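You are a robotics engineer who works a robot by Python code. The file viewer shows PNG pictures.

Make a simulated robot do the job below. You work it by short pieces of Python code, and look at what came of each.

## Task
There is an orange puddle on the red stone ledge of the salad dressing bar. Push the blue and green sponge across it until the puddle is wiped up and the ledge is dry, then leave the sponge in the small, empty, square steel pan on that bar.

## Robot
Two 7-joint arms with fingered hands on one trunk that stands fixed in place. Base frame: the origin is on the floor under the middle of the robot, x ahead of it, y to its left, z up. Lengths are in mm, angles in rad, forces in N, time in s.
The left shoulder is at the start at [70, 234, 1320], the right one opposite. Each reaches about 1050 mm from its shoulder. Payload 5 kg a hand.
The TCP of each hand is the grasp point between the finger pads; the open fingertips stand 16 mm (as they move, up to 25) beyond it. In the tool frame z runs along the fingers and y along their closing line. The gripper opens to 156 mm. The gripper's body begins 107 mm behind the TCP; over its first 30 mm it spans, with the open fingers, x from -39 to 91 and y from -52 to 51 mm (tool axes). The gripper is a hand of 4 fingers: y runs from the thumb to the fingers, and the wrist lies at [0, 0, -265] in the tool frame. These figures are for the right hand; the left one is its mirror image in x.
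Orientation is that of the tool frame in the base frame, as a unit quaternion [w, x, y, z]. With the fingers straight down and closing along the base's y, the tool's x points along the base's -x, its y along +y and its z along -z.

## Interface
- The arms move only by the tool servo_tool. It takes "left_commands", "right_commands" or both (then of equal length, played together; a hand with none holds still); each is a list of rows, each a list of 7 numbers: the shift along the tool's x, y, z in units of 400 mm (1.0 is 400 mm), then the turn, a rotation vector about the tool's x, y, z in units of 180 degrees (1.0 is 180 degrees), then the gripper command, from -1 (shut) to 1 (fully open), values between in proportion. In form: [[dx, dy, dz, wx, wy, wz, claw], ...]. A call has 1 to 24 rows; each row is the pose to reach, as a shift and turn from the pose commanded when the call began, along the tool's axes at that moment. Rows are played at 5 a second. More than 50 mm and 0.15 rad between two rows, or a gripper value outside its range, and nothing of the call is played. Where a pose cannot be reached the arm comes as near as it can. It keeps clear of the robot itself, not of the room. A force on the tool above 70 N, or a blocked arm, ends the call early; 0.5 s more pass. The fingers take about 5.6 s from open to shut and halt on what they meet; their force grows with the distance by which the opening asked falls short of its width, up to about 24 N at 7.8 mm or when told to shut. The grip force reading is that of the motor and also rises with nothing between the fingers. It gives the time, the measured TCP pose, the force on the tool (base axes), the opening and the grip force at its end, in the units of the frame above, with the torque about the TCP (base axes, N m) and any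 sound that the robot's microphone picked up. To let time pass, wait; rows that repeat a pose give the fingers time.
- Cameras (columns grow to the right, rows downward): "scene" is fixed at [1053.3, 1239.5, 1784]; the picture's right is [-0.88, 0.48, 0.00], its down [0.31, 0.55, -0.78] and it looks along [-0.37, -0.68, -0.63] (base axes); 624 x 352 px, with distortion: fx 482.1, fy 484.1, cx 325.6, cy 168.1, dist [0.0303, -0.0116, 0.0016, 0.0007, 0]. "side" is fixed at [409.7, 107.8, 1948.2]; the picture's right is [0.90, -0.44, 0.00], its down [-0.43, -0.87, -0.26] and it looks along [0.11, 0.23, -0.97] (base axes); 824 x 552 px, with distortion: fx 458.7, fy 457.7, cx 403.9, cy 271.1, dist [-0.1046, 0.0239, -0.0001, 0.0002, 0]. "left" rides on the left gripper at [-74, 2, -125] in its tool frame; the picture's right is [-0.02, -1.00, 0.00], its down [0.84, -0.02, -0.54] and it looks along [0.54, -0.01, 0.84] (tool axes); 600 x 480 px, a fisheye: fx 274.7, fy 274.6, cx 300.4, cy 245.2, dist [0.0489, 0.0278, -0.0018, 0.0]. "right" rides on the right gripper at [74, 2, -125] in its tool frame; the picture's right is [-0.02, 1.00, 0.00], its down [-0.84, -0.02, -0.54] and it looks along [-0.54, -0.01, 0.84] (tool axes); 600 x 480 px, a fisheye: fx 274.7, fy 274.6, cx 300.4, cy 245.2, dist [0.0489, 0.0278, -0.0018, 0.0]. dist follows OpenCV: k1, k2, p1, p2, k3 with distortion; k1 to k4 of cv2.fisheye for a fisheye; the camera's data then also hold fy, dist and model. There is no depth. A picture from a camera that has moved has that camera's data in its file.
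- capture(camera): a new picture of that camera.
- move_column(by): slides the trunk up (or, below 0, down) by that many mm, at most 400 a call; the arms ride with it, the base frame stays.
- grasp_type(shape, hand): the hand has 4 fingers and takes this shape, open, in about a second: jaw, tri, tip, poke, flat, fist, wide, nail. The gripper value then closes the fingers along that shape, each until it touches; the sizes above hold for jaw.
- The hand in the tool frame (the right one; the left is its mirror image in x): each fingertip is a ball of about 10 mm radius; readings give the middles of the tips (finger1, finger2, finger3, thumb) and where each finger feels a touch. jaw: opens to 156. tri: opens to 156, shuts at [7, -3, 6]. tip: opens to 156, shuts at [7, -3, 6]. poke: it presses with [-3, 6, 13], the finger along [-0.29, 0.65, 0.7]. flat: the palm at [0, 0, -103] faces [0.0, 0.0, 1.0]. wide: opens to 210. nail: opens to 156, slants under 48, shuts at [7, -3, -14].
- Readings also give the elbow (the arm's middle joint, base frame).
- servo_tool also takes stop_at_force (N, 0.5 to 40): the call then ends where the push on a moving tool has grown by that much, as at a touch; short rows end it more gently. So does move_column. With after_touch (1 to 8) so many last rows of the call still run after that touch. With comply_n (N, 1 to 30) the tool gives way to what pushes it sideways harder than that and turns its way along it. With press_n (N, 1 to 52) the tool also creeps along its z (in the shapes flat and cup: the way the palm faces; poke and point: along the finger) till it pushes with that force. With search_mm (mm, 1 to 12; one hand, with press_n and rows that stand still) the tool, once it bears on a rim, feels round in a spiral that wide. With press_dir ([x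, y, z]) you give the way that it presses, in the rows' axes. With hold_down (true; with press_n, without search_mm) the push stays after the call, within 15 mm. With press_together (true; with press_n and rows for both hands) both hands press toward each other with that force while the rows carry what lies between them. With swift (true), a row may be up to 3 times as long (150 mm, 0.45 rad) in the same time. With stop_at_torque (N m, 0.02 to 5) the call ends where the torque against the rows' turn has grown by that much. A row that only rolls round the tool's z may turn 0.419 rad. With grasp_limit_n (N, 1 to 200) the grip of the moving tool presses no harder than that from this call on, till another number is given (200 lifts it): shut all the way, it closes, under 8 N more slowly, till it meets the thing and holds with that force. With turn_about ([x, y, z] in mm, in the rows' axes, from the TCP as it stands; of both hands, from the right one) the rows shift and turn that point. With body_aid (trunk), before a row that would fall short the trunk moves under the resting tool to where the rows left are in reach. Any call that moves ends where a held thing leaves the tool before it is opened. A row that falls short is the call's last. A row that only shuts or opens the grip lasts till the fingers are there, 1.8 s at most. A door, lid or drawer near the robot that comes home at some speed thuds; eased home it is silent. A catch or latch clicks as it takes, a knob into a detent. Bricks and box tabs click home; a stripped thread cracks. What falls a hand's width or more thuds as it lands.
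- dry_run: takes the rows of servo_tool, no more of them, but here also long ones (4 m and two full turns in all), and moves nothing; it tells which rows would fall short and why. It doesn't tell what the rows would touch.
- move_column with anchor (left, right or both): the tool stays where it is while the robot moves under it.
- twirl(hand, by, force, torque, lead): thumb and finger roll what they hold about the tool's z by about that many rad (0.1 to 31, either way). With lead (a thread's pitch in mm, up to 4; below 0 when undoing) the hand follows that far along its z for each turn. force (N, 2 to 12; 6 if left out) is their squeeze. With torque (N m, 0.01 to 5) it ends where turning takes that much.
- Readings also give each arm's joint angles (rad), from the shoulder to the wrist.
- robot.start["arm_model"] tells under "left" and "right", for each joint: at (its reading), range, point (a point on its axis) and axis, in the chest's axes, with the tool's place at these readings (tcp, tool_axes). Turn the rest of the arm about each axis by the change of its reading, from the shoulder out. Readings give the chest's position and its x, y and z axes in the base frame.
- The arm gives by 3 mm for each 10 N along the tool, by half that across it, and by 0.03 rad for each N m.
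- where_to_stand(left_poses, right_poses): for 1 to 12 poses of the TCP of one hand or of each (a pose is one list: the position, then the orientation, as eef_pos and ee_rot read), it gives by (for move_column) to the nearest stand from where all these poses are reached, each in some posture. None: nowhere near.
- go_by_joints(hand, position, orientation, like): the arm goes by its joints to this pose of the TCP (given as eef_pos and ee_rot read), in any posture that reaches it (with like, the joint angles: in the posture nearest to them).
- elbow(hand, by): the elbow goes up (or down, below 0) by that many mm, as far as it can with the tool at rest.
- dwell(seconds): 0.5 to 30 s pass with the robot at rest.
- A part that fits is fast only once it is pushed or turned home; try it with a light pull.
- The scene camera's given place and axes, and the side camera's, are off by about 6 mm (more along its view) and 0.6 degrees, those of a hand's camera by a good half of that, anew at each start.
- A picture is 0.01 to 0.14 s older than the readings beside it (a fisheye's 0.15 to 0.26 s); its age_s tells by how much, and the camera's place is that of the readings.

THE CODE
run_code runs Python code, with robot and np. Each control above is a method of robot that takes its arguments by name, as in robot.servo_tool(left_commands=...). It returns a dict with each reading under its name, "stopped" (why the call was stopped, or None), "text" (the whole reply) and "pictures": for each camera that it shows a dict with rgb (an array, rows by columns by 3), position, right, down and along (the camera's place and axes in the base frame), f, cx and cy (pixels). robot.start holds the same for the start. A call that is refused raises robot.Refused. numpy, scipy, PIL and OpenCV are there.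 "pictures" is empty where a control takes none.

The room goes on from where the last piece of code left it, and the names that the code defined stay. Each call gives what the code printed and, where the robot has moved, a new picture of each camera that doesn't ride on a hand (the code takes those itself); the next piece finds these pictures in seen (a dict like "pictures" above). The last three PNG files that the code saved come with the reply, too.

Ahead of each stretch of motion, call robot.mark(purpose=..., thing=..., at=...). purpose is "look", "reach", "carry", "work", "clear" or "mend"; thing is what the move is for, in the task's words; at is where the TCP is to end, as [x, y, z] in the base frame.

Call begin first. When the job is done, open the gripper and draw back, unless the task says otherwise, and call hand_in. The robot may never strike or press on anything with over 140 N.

Request:
begin()

```text
The code runs in /workdir/runs/start0.
t: 0.0
left_eef_pos: [494.0, 502.9, 1162.5]
left_ee_rot: [0.0, 0.0, 1.0, 0.0]
left_force: [0.8, 0.5, 0.1]
left_ft_torque: [0.0, 0.02, 0.0]
left_opening: 155.8
left_finger_force: 0.1
left_shape: jaw
left_fingertips: [[-21.7, 88.0, 6.1], [22.6, 88.5, 5.8], [21.5, -88.1, 6.1], [-22.2, -88.3, 6.0]]
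left_joint angles: [0.398, 1.733, -0.267, 1.719, -1.401, 1.679, -1.466]
left_elbow: [83.9, 582.1, 1377.0]
right_eef_pos: [534.1, 26.3, 1149.8]
right_ee_rot: [0.002, 0.001, 1.0, 0.0]
right_force: [-0.1, 0.3, -0.9]
right_ft_torque: [-0.01, -0.04, -0.01]
right_opening: 156.0
right_finger_force: 0.0
right_shape: jaw
right_fingertips: [[21.9, 86.7, 6.1], [-22.1, 85.9, 5.4], [-22.0, -86.6, 5.6], [22.8, -87.2, 5.5]]
right_joint angles: [1.34, 0.436, -1.136, 1.969, 1.499, -1.958, -0.096]
right_elbow: [394.8, -353.6, 1257.4]
trunk travel left (down, up): [-705.0, 235.0]
chest position: [0.1, -0.4, 1319.4]
chest axes: [[1.0, -0.0002, -0.0001], [0.0002, 1.0, -0.0002], [0.0001, 0.0002, 1.0]]
at 0 s; pictures: scene, side
```

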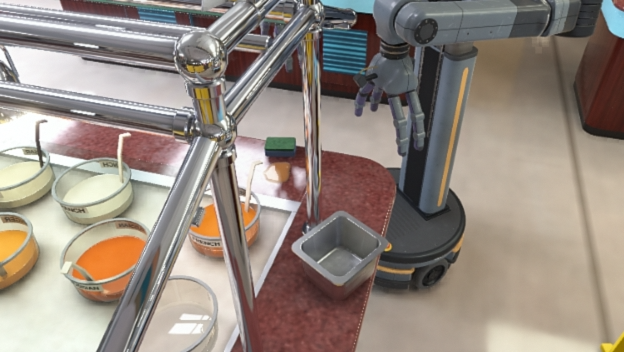

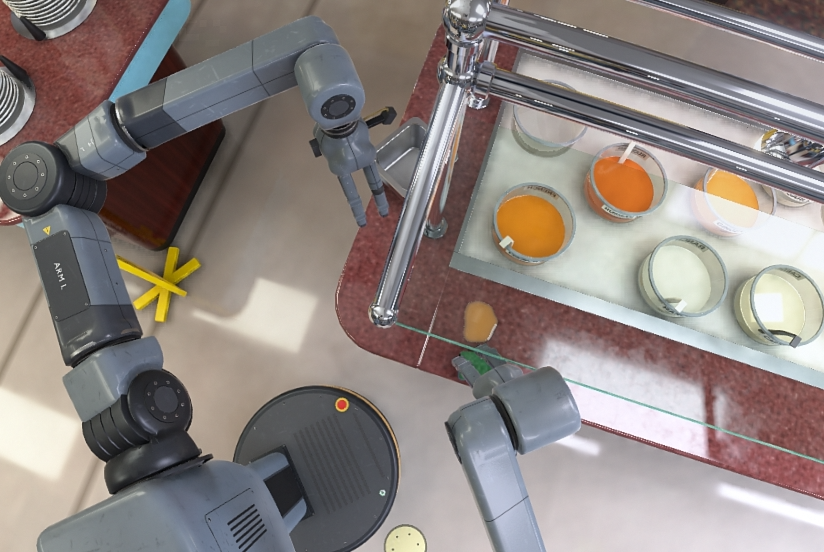

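```python
from PIL import Image
import cv2, json
print(robot.start.keys())
print(robot.start['arm_model'])
P={}
for c in ['scene','side','left','right']:
    r=robot.capture(camera=c)
    P[c]=r['pictures'][c]
    print(c,{k:v for k,v in P[c].items() if k!='rgb'})
def sv(p,name,box=None,s=2):
    im=Image.fromarray(np.asarray(p['rgb']).astype(np.uint8))
    if box: im=im.crop(box)
    im=im.resize((int(im.width*s),int(im.height*s)),Image.LANCZOS); im.save(name)
sv(P['scene'],'scene.png',s=2.5); sv(P['left'],'left.png'); sv(P['right'],'right.png')
```

```text
dict_keys(['stopped', 'text', 't', 'left_eef_pos', 'left_ee_rot', 'left_force', 'left_ft_torque', 'left_opening', 'left_finger_force', 'left_shape', 'left_fingertips', 'left_joint angles', 'left_elbow', 'right_eef_pos', 'right_ee_rot', 'right_force', 'right_ft_torque', 'right_opening', 'right_finger_force', 'right_shape', 'right_fingertips', 'right_joint angles', 'right_elbow', 'trunk travel left (down, up)', 'chest position', 'chest axes', 'pictures', 'arm_model'])
{'left': {'at': [0.39741, 1.73311, -0.26704, 1.71967, -1.4022, 1.6797, -1.46608], 'range': [[-1.15192, 2.96706], [-0.40143, 2.56563], [-2.56563, 2.56563], [0.03491, 2.51327], [-2.86234, 2.86234], [-2.00713, 2.00713], [-3.00197, 3.00197]], 'point': [[69.8, 156.7, 0.1], [69.8, 233.3, 0.1], [63.2, 337.4, 15.9], [80.3, 581.5, 56.9], [216.8, 599.6, 77.2], [493.8, 502.2, 108.7], [493.8, 502.2, 53.7]], 'axis': [[0.0, -1.0, -0.0002], [0.922, -0.0001, 0.3871], [0.0625, -0.9868, -0.1491], [0.1251, 0.156, -0.9798], [-0.9885, 0.1042, -0.1097], [0.1048, 0.9945, 0.0004], [-0.001, -0.0003, 1.0]], 'slides': [False, False, False, False, False, False, False], 'tcp': [494.0, 502.3, -155.9], 'tool_axes': [[-1.0, 0.0003, -0.001], [0.0003, 1.0, 0.0003], [0.001, 0.0003, -1.0]]},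 'right': {'at': [1.34059, 0.43581, -1.13551, 1.9696, 1.49854, -1.95843, -0.09617], 'range': [[-1.15192, 2.96706], [-0.40143, 2.56563], [-2.56563, 2.56563], [0.03491, 2.51327], [-2.86234, 2.86234], [-2.00713, 2.00713], [-3.00197, 3.00197]], 'point': [[69.8, -157.3, 0.1], [69.8, -233.9, 0.0], [162.9, -278.4, -21.8], [395.4, -355.2, -62.0], [440.1, -232.9, -13.0], [533.3, 25.3, 95.9], [533.4, 25.3, 40.9]], 'axis': [[0.0, -1.0, -0.0002], [-0.2281, 0.0002, -0.9736], [0.8826, -0.4221, -0.2069], [0.0335, -0.3825, 0.9234], [0.0894, 0.9213, 0.3784], [0.9952, -0.0973, 0.0018], [0.0018, 0.0003, -1.0]], 'slides': [False, False, False, False, False, False, False], 'tcp': [533.8, 25.3, -168.8], 'tool_axes': [[-1.0, 0.0013, -0.0018], [0.0013, 1.0, 0.0003], [0.0018, 0.0003, -1.0]]}}
scene {'position': array([1053.3, 1239.5, 1784. ]), 'right': array([-0.8754,  0.4834,  0.    ]), 'down': array([ 0.3053,  0.553 , -0.7752]), 'along': array([-0.3747, -0.6786, -0.6317]), 'f': 482.1, 'cx': 325.6, 'cy': 168.1, 'fy': 484.1, 'dist': array([ 0.0303, -0.0116,  0.0016,  0.0007,  0.    ]), 'model': 'radial', 'age_s': 0.027}
side {'position': array([ 409.7,  107.8, 1948.2]), 'right': array([ 0.8977, -0.4407,  0.    ]), 'down': array([-0.4259, -0.8676, -0.2568]), 'along': array([ 0.1131,  0.2305, -0.9665]), 'f': 458.7, 'cx': 403.9, 'cy': 271.1, 'fy': 457.7, 'dist': array([-1.046e-01,  2.390e-02, -1.000e-04,  2.000e-04,  0.000e+00]), 'model': 'radial', 'age_s': 0.037}
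left {'position': array([ 569. ,  505.4, 1288. ]), 'right': array([ 0.0242, -0.9997,  0.    ]), 'down': array([-0.8387, -0.0202,  0.5442]), 'along': array([-0.544 , -0.0132, -0.8391]), 'f': 274.7, 'cx': 300.4, 'cy': 245.2, 'fy': 274.6, 'dist': array([ 0.0489,  0.0278, -0.0018,  0.    ]), 'model': 'fisheye', 'age_s': 0.192}
right {'position': array([ 461.3,   29.4, 1275. ]), 'right': array([ 0.0252,  0.9997, -0.0024]), 'down': array([ 0.838 , -0.0198,  0.5453]), 'along': array([ 0.545 , -0.0158, -0.8383]), 'f': 274.7, 'cx': 300.4, 'cy': 245.2, 'fy': 274.6, 'dist': array([ 0.0489,  0.0278, -0.0018,  0.    ]), 'model': 'fisheye', 'age_s': 0.175}
at 0 s; pictures: scene.png, left.png, right.png
```

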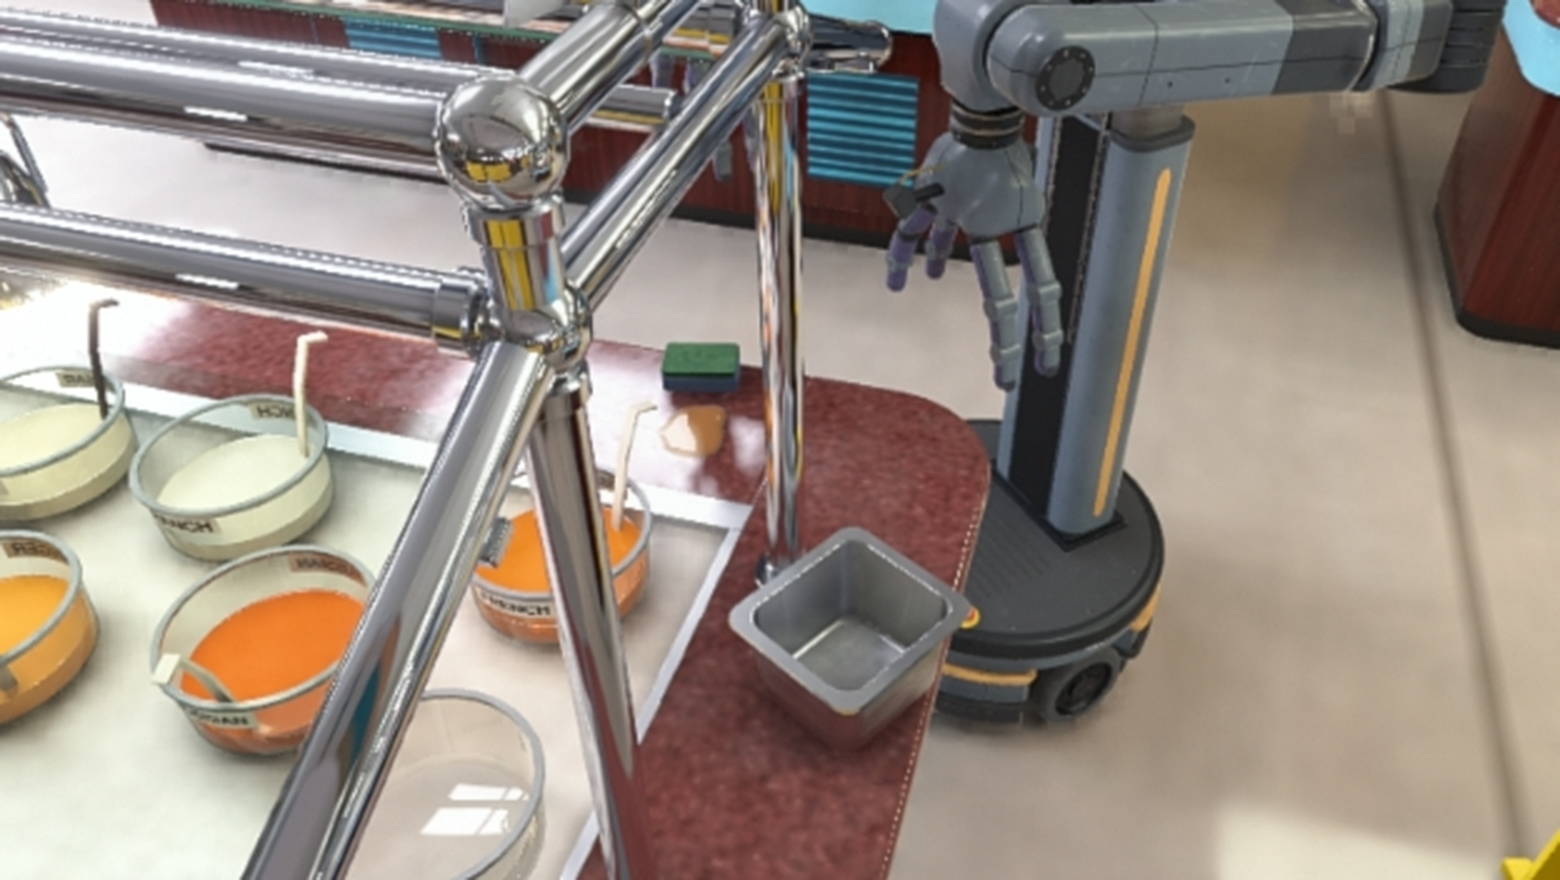

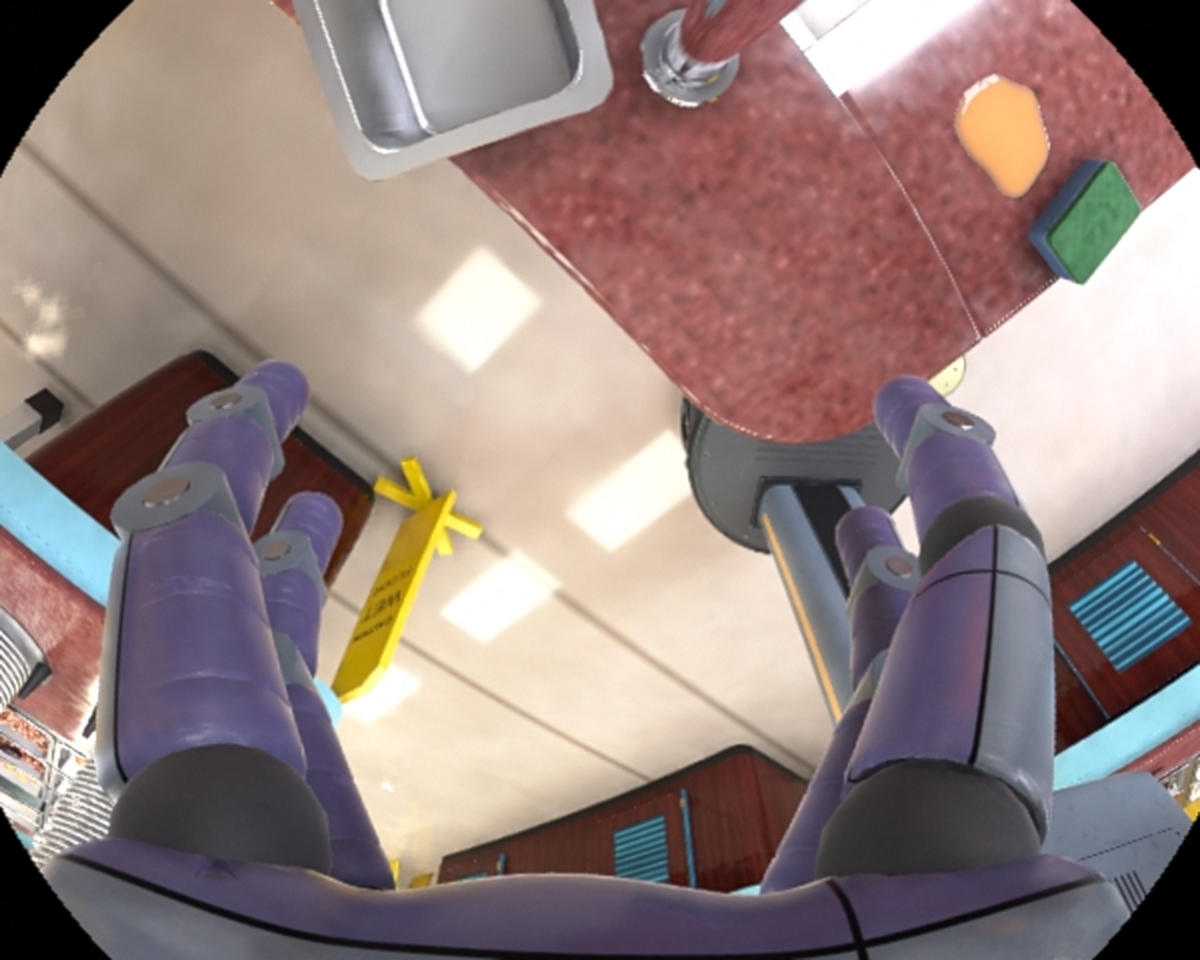

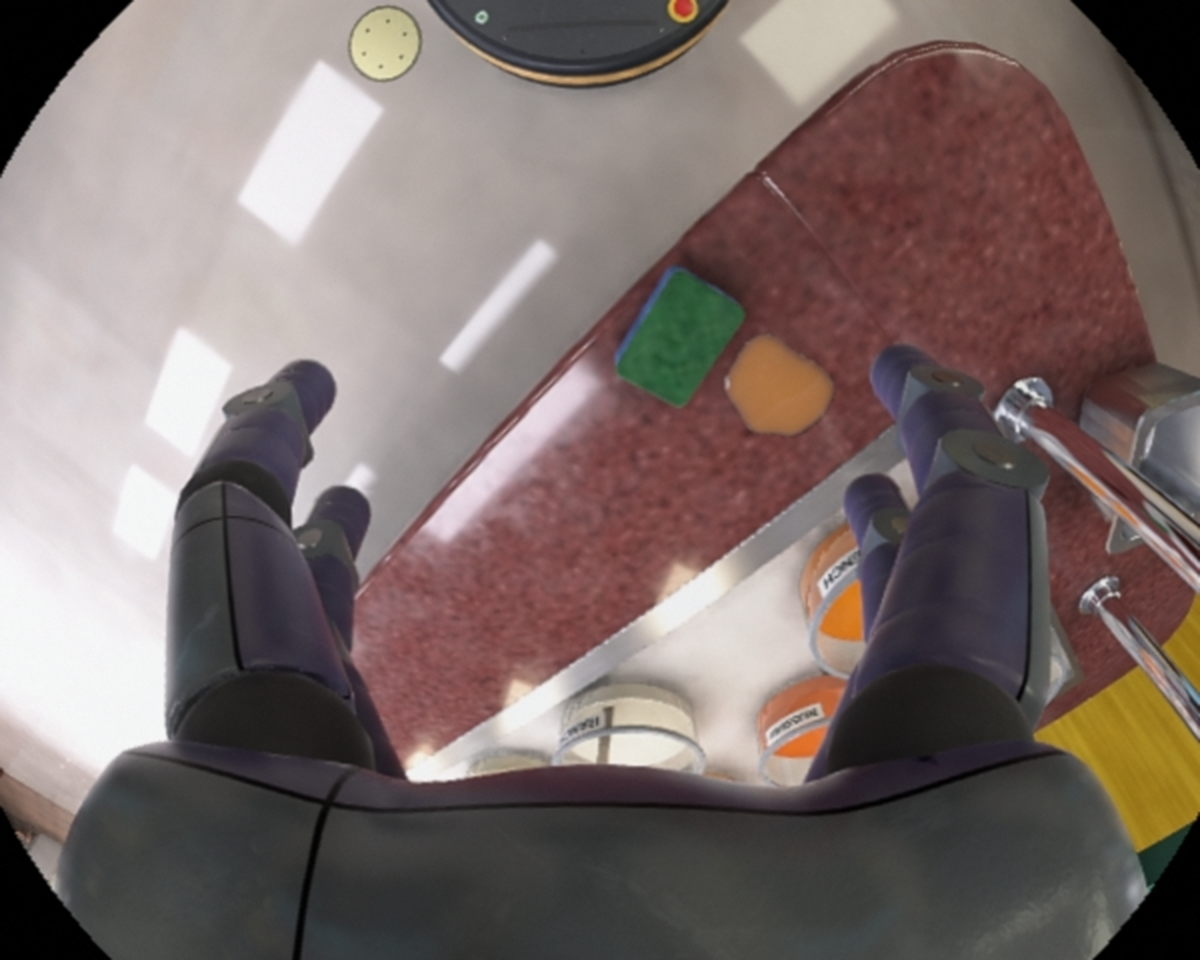

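```python
from scipy.spatial.transform import Rotation as Rot
def KD(p):
    return np.array([[p['f'],0,p['cx']],[0,p['fy'],p['cy']],[0,0,1.]]), np.array(p['dist'],float)
def Rc(p): return np.stack([p['right'],p['down'],p['along']],1)
def ray(p,uv):
    K,D=KD(p); a=np.array(uv,float).reshape(1,1,2)
    n=(cv2.fisheye.undistortPoints(a,K,D) if p['model']=='fisheye' else cv2.undistortPoints(a,K,D)).ravel()
    d=Rc(p)@np.array([n[0],n[1],1]); return np.array(p['position'],float), d/np.linalg.norm(d)
def proj(p,X):
    K,D=KD(p); X=np.atleast_2d(np.array(X,float)); c=(X-p['position'])@Rc(p)
    if p['model']=='fisheye':
        r=np.hypot(c[:,0],c[:,1]); th=np.arctan2(r,c[:,2]); td=th*(1+D[0]*th**2+D[1]*th**4+D[2]*th**6+D[3]*th**8)
        return np.stack([K[0,0]*td*c[:,0]/r+K[0,2],K[1,1]*td*c[:,1]/r+K[1,2]],1)
    return cv2.projectPoints(c.reshape(-1,1,3),np.zeros(3),np.zeros(3),K,D)[0].reshape(-1,2)
def tri(obs):
    A=np.zeros((3,3));b=np.zeros(3);rs=[]
    for p,uv in obs:
        o,d=ray(p,uv);M=np.eye(3)-np.outer(d,d);A+=M;b+=M@o;rs.append((o,M))
    X=np.linalg.solve(A,b); return X.round(1),[round(float(np.linalg.norm(M@(X-o))),1) for o,M in rs]
def onz(p,uv,z):
    o,d=ray(p,uv); return (o+d*(z-o[2])/d[2]).round(1)
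sv(P['side'],'side.png',box=(300,0,700,460),s=3)
sv(P['right'],'r.png',box=(280,100,440,240),s=7)
sv(P['left'],'l.png',box=(440,20,600,160),s=7)
```

```text
at 0 s; pictures: side.png, r.png, l.png
```

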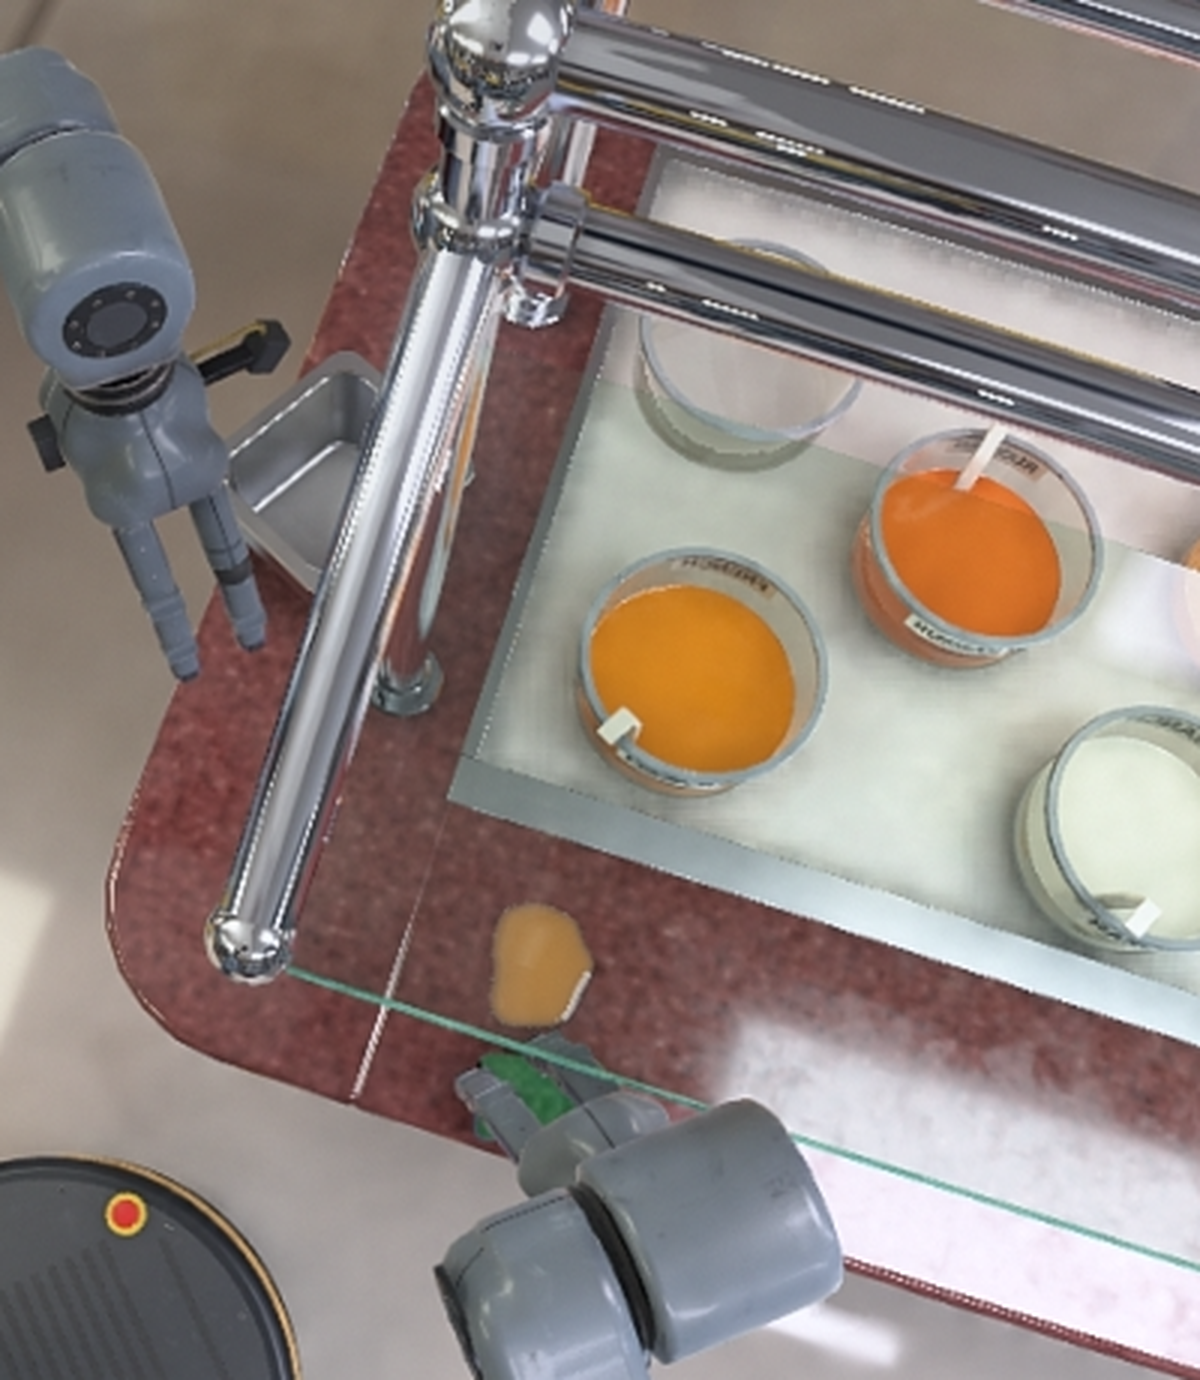

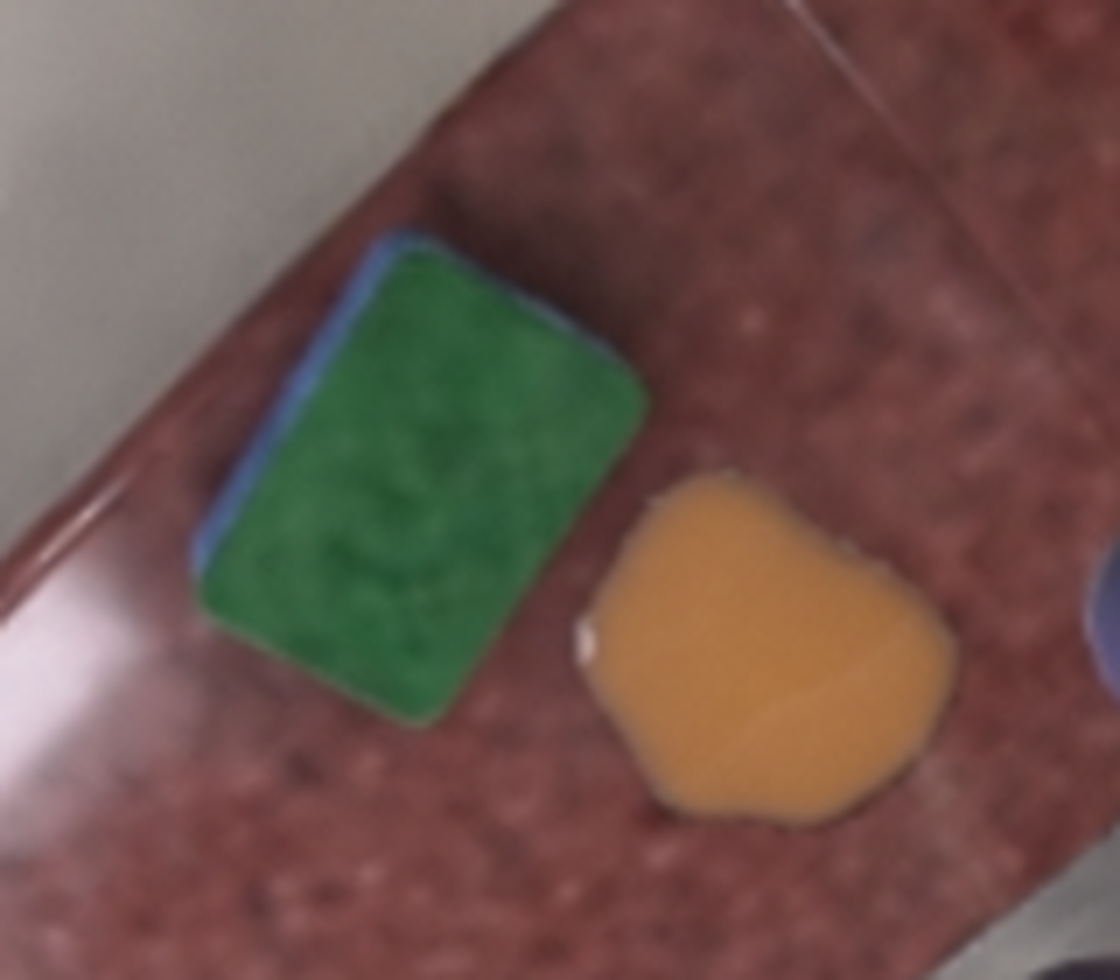

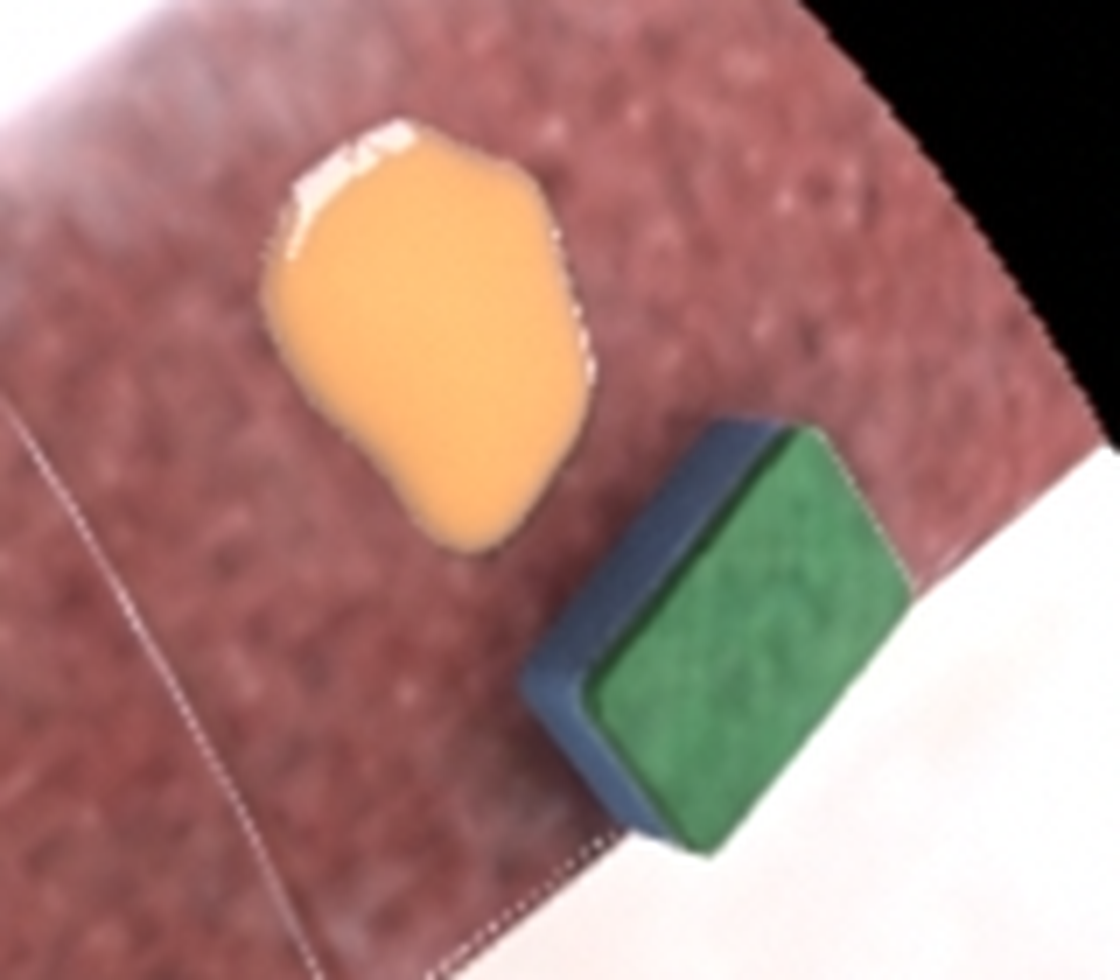

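```python
def cr(box,s,u,v): return (box[0]+(u+.5)/s-.5, box[1]+(v+.5)/s-.5)
R_=lambda u,v:(P['right'],cr((280,100),7,u,v)); L_=lambda u,v:(P['left'],cr((440,20),7,u,v))
S_=lambda u,v:(P['side'],cr((300,0),3,u,v)); C_=lambda u,v:(P['scene'],cr((0,0),2.5,u,v))
R2=lambda u,v:(P['right'],cr((0,0),2,u,v)); L2=lambda u,v:(P['left'],cr((0,0),2,u,v))
print('sponge')
print(tri([R_(410,235),L_(708,862),C_(739,343)]))
print(tri([R_(660,388),L_(582,692),C_(739,374)]))
print(tri([R_(425,735),L_(812,420),C_(662,371)]))
print(tri([R_(190,598),L_(918,598),C_(667,341)]))
print('2 views')
print(tri([R_(410,235),L_(708,862)]))
print(tri([R_(660,388),L_(582,692)]))
print(tri([R_(425,735),L_(812,420)]))
print(tri([R_(190,598),L_(918,598)]))
print('puddle',tri([R_(765,660),L_(440,320),S_(540,965),C_(695,430)]))
print('seam at edge',tri([R2(760,171),L2(980,340),S_(354,1102)]))
print('well corner',tri([L2(838,96),S_(447,800),C_(752,506)]))
print('post base',tri([L2(690,60),S_(407,685),R2(1022,408),C_(778,572)]))
print('ball low',tri([S_(248,945),C_(785,25)]))
print('ball top',tri([S_(500,35),C_(502,138)]))
sv(P['scene'],'c.png',box=(180,0,420,130),s=6)
sv(P['scene'],'c2.png',box=(240,120,420,310),s=6)
sv(P['side'],'s2.png',s=2)
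```

```text
sponge
(array([529.5,  81. , 881.4]), [1.3, 2.8, 3.9])
(array([560.5, 136.7, 879.4]), [2.9, 4.6, 7.1])
(array([640.4,  88. , 882.8]), [1.9, 3.0, 4.8])
(array([608.4,  34.9, 883.3]), [0.8, 2.6, 2.6])
2 views
(array([531. ,  79.7, 881.6]), [0.9, 0.9])
(array([563.7, 134.4, 878.5]), [1.2, 1.2])
(array([642.1,  86.3, 883.5]), [0.7, 0.7])
(array([609.4,  34. , 883.5]), [1.4, 1.4])
puddle (array([640.7, 177. , 849.2]), [3.6, 2.9, 6.5, 6.7])
seam at edge (array([461.4, 146.1, 844. ]), [0.1, 3.1, 3.1])
well corner (array([639.3, 332.9, 852.5]), [1.4, 4.1, 5.2])
post base (array([654.9, 440.2, 848.6]), [4.1, 6.4, 4.7, 2.2])
ball low (array([ 465. ,  195.5, 1324.6]), [40.6, 40.6])
ball top (array([ 813. ,  542.6, 1414.3]), [77.7, 77.7])
at 0 s; pictures: c.png, c2.png, s2.png
```

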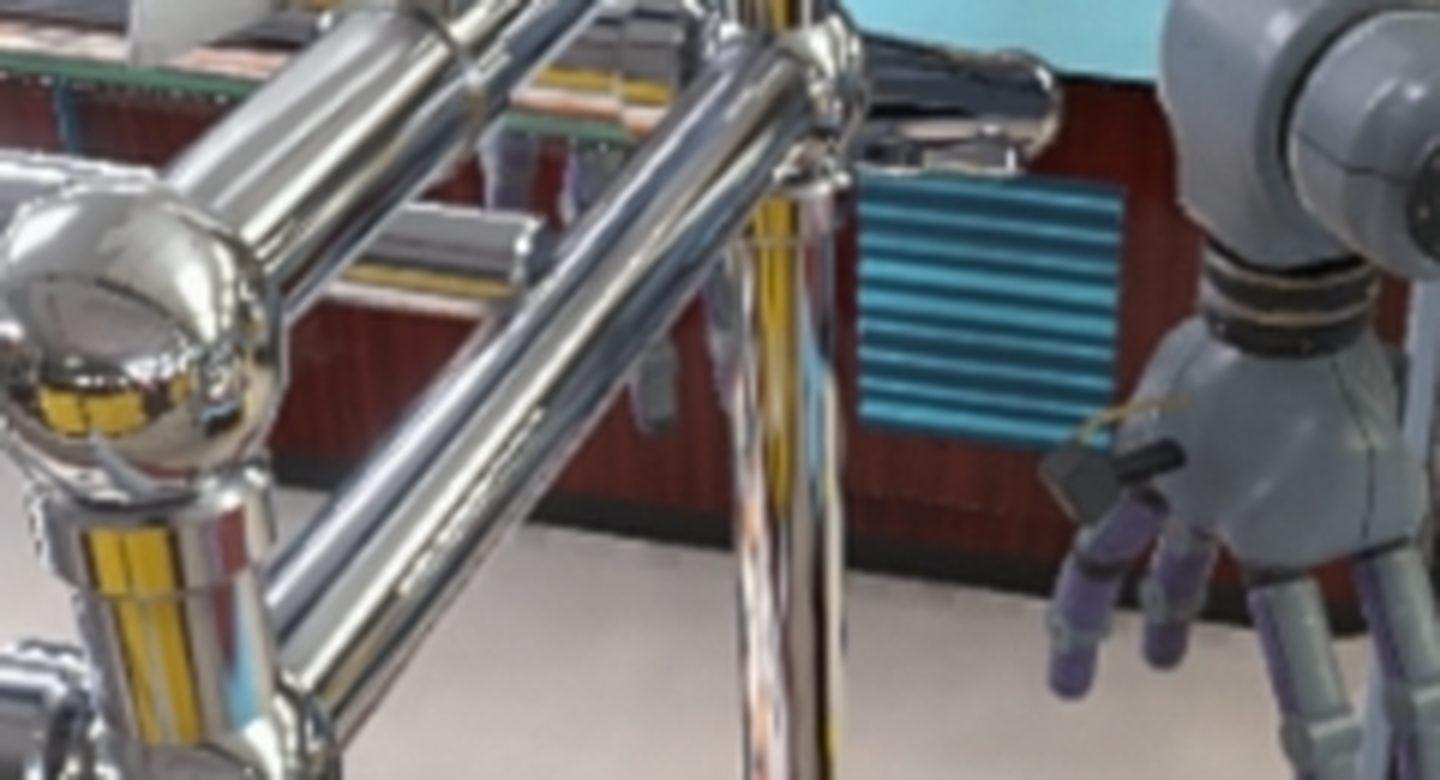

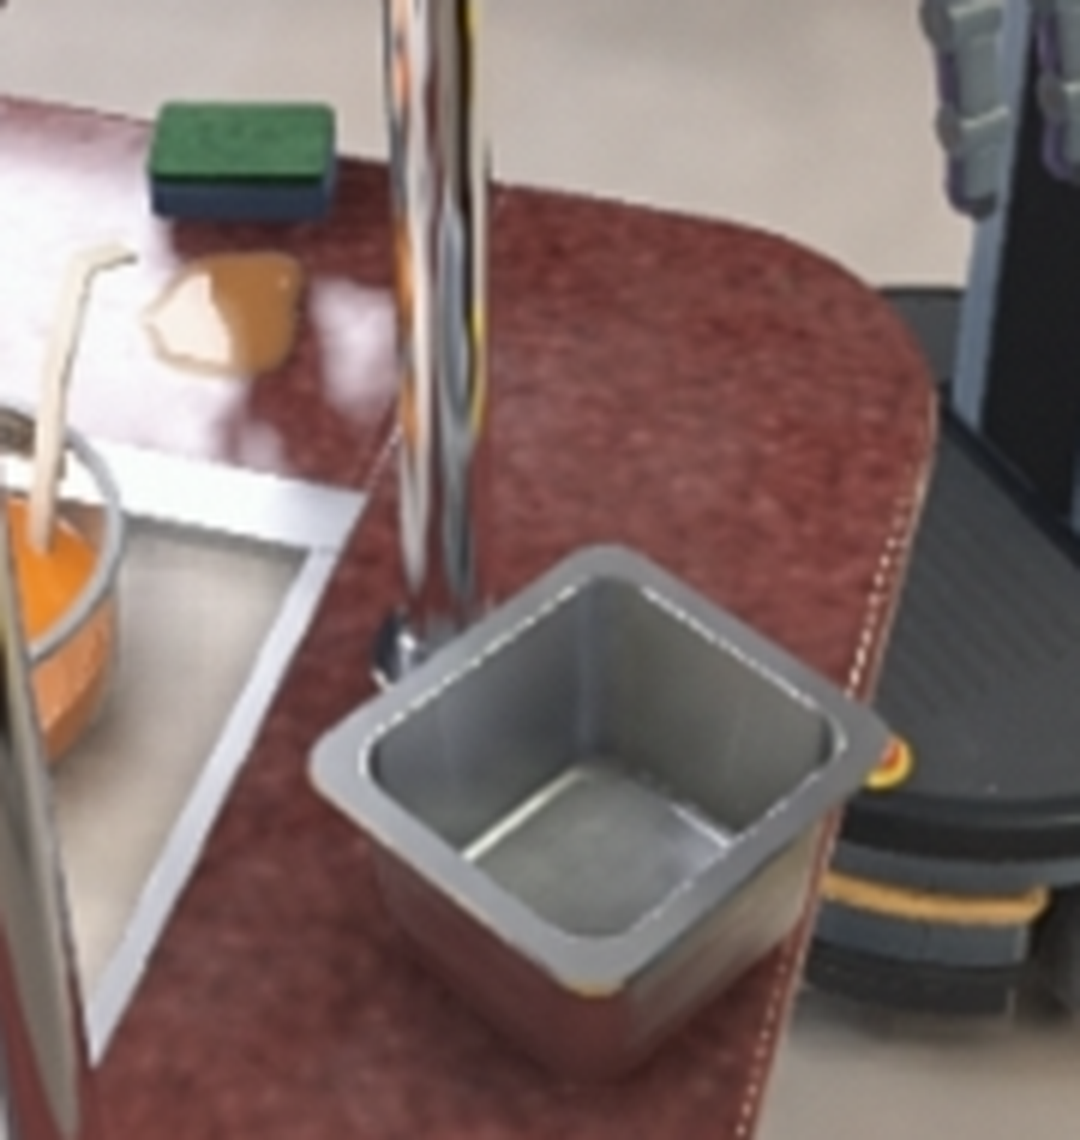

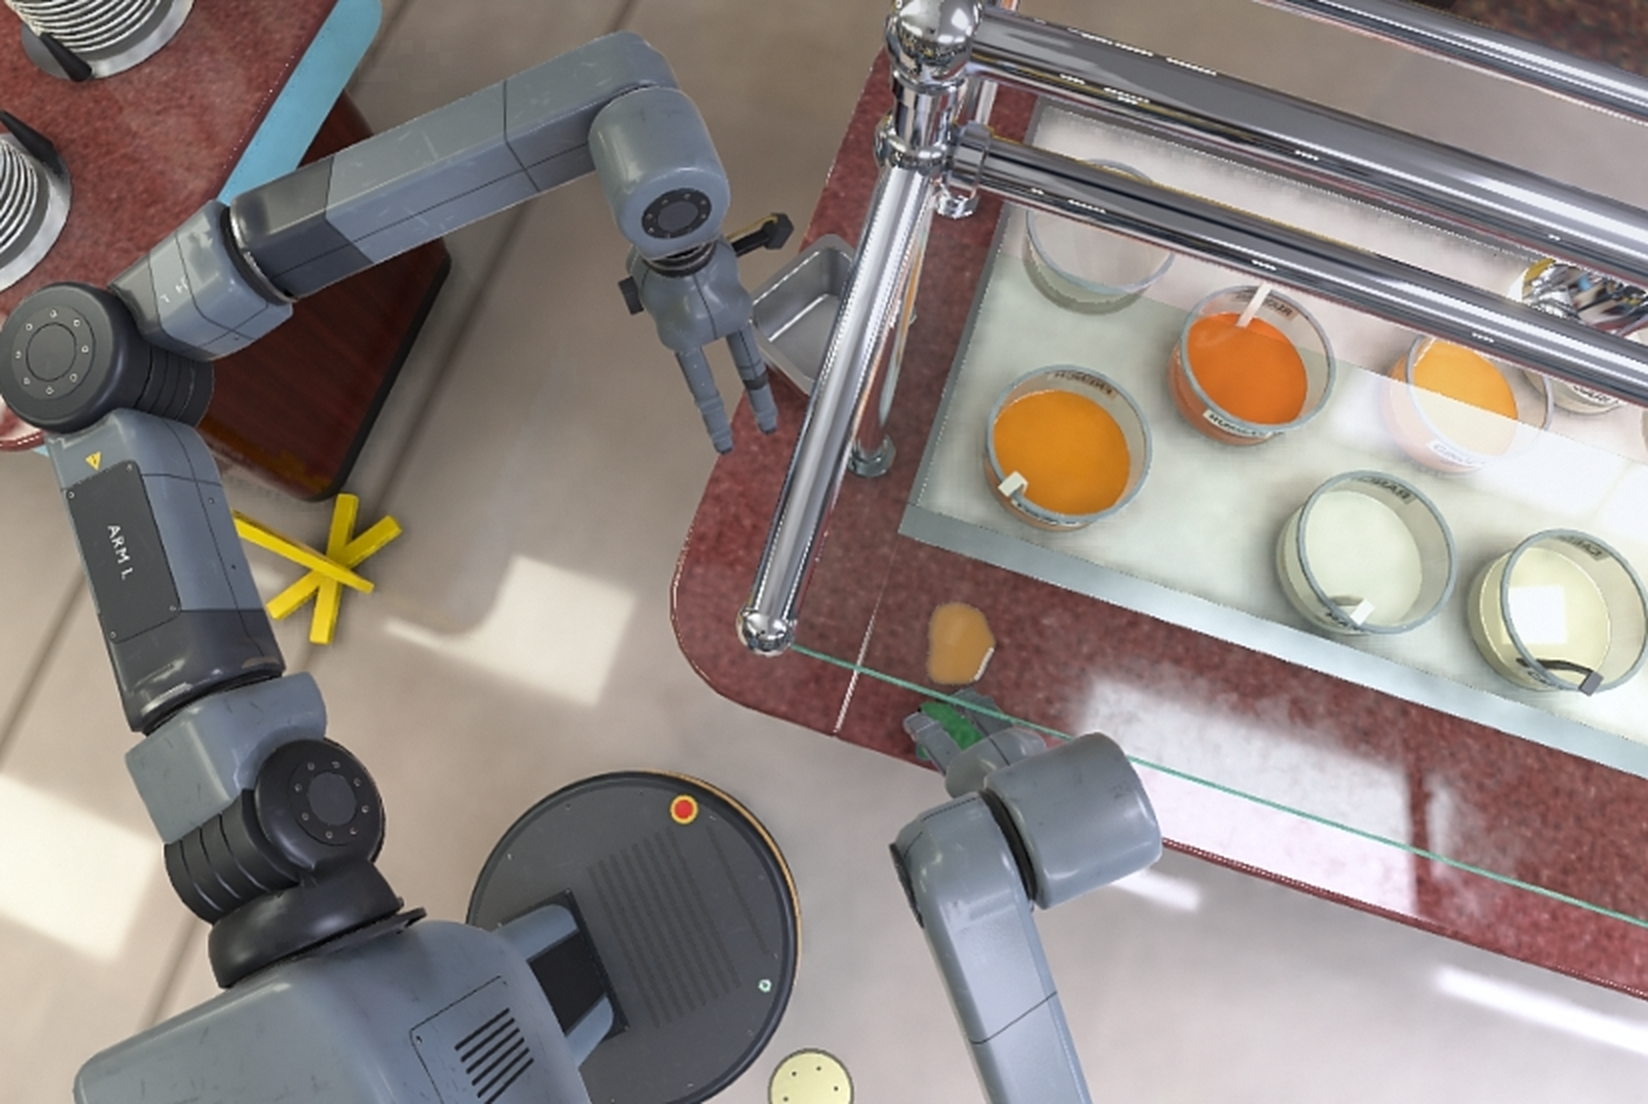

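```python
C1=lambda u,v:(P['scene'],cr((180,0),6,u,v)); C2=lambda u,v:(P['scene'],cr((240,120),6,u,v)); S2=lambda u,v:(P['side'],cr((0,0),2,u,v))
print('arm end',tri([S_(248,945),C1(1005,105)]))
print('junction',tri([S_(472,215),C1(790,80)]))
def plane(o1,o2):
    o,d1=ray(*o1);_,d2=ray(*o2);n=np.cross(d1,d2);return o,n/np.linalg.norm(n)
o,n=plane(C1(0,62),C1(620,130))
for uv in [(795,648),(950,690),(1200,782),(1640,922)]:
    a,d=ray(*S2(*uv)); print('glass',(a+d*((o-a)@n)/(d@n)).round(1))
print('ledge edge')
for uv in [(740,706),(836,735),(915,760),(1170,845),(1640,1012)]: print(onz(*S2(*uv),849))
for uv in [(760,171),(680,240),(560,358),(400,550)]: print('r',onz(*R2(*uv),849))
print('inner')
for uv in [(898,533),(1200,628),(1640,775)]: print(onz(*S2(*uv),849))
for uv in [(893,427),(700,572),(500,712)]: print('r',onz(*R2(*uv),849))
print('end edge')
for uv in [(672,600),(690,520),(790,270),(880,50)]: print(onz(*S2(*uv),849))
print('pan')
print(tri([C2(610,540),L2(615,97)]))
print(tri([C2(895,735),L2(365,183)]))
print(tri([C2(595,1000),S_(345,348)]))
print('post2',onz(*S_(533,305),849),onz(*R2(1100,596),849))
```

```text
arm end (array([ 428.3,  218.1, 1303.6]), [1.2, 1.2])
junction (array([ 651.9,  448.8, 1436.6]), [3.8, 3.8])
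glass [ 444.2  200.5 1274. ]
glass [ 532.1  122.3 1275.8]
glass [ 666.1  -20.  1271.3]
glass [ 920.1 -271.2 1268.7]
ledge edge
[376.8 225.1 849. ]
[464.  144.4 849. ]
[534.2  77.2 849. ]
[ 756.4 -145.4  849. ]
[1172.5 -587.9  849. ]
r [461.4 144.7 849. ]
r [515.2  86.  849. ]
r [608.7  -8.9 849. ]
r [ 806.7 -190.1  849. ]
inner
[644. 332. 849.]
[923.9  59.1 849. ]
[1344.9 -364.2  849. ]
r [673.8 294.4 849. ]
r [841.3 121.5 849. ]
r [1092.5 -124.9  849. ]
end edge
[356.7 378.2 849. ]
[418.5 461.5 849. ]
[685.4 726.1 849. ]
[ 972.4 1010.4  849. ]
pan
(array([606.6, 501.5, 950.7]), [4.5, 4.5])
(array([563.7, 648.1, 950.1]), [2.6, 2.6])
(array([726.3, 698.3, 950. ]), [3.0, 3.0])
post2 [940.5 722.2 849. ] [935.1 732.4 849. ]
at 0 s; pictures: none, as the robot has not moved
```

```python
U=np.array([1,-1,0])/2**.5; V=np.array([1,1,0])/2**.5
def uv(X): X=np.array(X); return np.round([X@U,X@V,X[2]],0)
AM=robot.start['arm_model']
def fk(side,q,chest):
    m=AM[side]; pts=np.array(m['point'],float); ax=np.array(m['axis'],float); t=np.array(m['tcp'],float)
    for i in range(7):
        r=Rot.from_rotvec(ax[i]/np.linalg.norm(ax[i])*(q[i]-m['at'][i])); c=pts[i].copy()
        if i<6: pts[i+1:]=r.apply(pts[i+1:]-c)+c; ax[i+1:]=r.apply(ax[i+1:])
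        t=r.apply(t-c)+c
    return pts+chest,ax,t+chest
st=robot.start
from PIL import ImageDraw
for cam,box,s in [('side',(0,0,824,552),2),('scene',(330,0,624,170),5)]:
    im=Image.fromarray(P[cam]['rgb'].astype(np.uint8)).crop(box); im=im.resize((im.width*s,im.height*s),Image.LANCZOS); d=ImageDraw.Draw(im)
    for side in ['left','right']:
        pts,ax,t=fk(side,st[side+'_joint angles'],np.array(st['chest position']))
        q=(proj(P[cam],np.vstack([pts,t]))+.5-box[:2])*s
        d.line([tuple(a) for a in q],fill='red',width=2)
        w=pts[5]
        for rr,dz,col in [(50,0,'yellow'),(50,50,'lime'),(100,0,'cyan')]:
            c=[w+[rr*np.cos(a),rr*np.sin(a),dz] for a in np.linspace(0,6.29,40)]
            d.line([tuple(a) for a in (proj(P[cam],c)+.5-box[:2])*s],fill=col,width=1)
    im.save('m_'+cam+'.png')
print('left counter',[onz(*S2(*a),850) for a in [(380,20),(290,170),(40,455),(60,200),(130,60)]])
def Q2R(q): return Rot.from_quat([q[1],q[2],q[3],q[0]])
def R2Q(r): q=r.as_quat(); return [q[3],q[0],q[1],q[2]]
def down(yaw): return Rot.from_euler('z',yaw,degrees=True)*Q2R([0,0,1,0])
cmd={s:[np.array(st[s+'_eef_pos'],float),Q2R(st[s+'_ee_rot'])] for s in ['left','right']}
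def rows(side,poses):
    p0,r0=cmd[side]; out=[]
    for p,r,g in poses:
        out.append([float(x) for x in list(r0.inv().apply(np.array(p,float)-p0)/400)+list((r0.inv()*r).as_rotvec()/np.pi)+[g]])
    return out
p0=cmd['right'][0]; p1=np.array([420,-220,1150.])
ss=lambda t:t*t*(3-2*t)
pr=[(p0+(p1-p0)*ss(t),cmd['right'][1],1) for t in np.linspace(0,1,11)[1:]]
print(robot.dry_run(right_commands=rows('right',pr)))
print(robot.where_to_stand(left_poses=[[585,84,870]+R2Q(down(-31)),[670,220,870]+R2Q(down(-31)),[666,600,1010]+R2Q(down(17)),[666,600,875]+R2Q(down(17))]))
print(robot.where_to_stand(right_poses=[[666,600,1010]+R2Q(down(17))]))
```

```text
left counter [array([ 310.7, 1424. ,  850. ]), array([ 104.4, 1215.6,  850. ]), array([-351.7,  945.2,  850. ]), array([-237.7, 1346.5,  850. ]), array([ -78.3, 1557. ,  850. ])]
{'stopped': None, 'text': 'every row is in reach\nright fingertips at the last pose, as now bent (base frame): [[398.0, -134.0, 1145.0], [442.0, -134.0, 1145.0], [442.0, -308.0, 1145.0], [398.0, -308.0, 1145.0]]', 'every row is in reach': '', 'right fingertips at the last pose, as now bent (base frame)': [[398.0, -134.0, 1145.0], [442.0, -134.0, 1145.0], [442.0, -308.0, 1145.0], [398.0, -308.0, 1145.0]], 'pictures': {}}
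{'stopped': None, 'text': 'by: None', 'by': None, 'pictures': {}}
{'stopped': None, 'text': 'by: None', 'by': None, 'pictures': {}}
at 0 s; pictures: scene, side, m_side.png, m_scene.png
```

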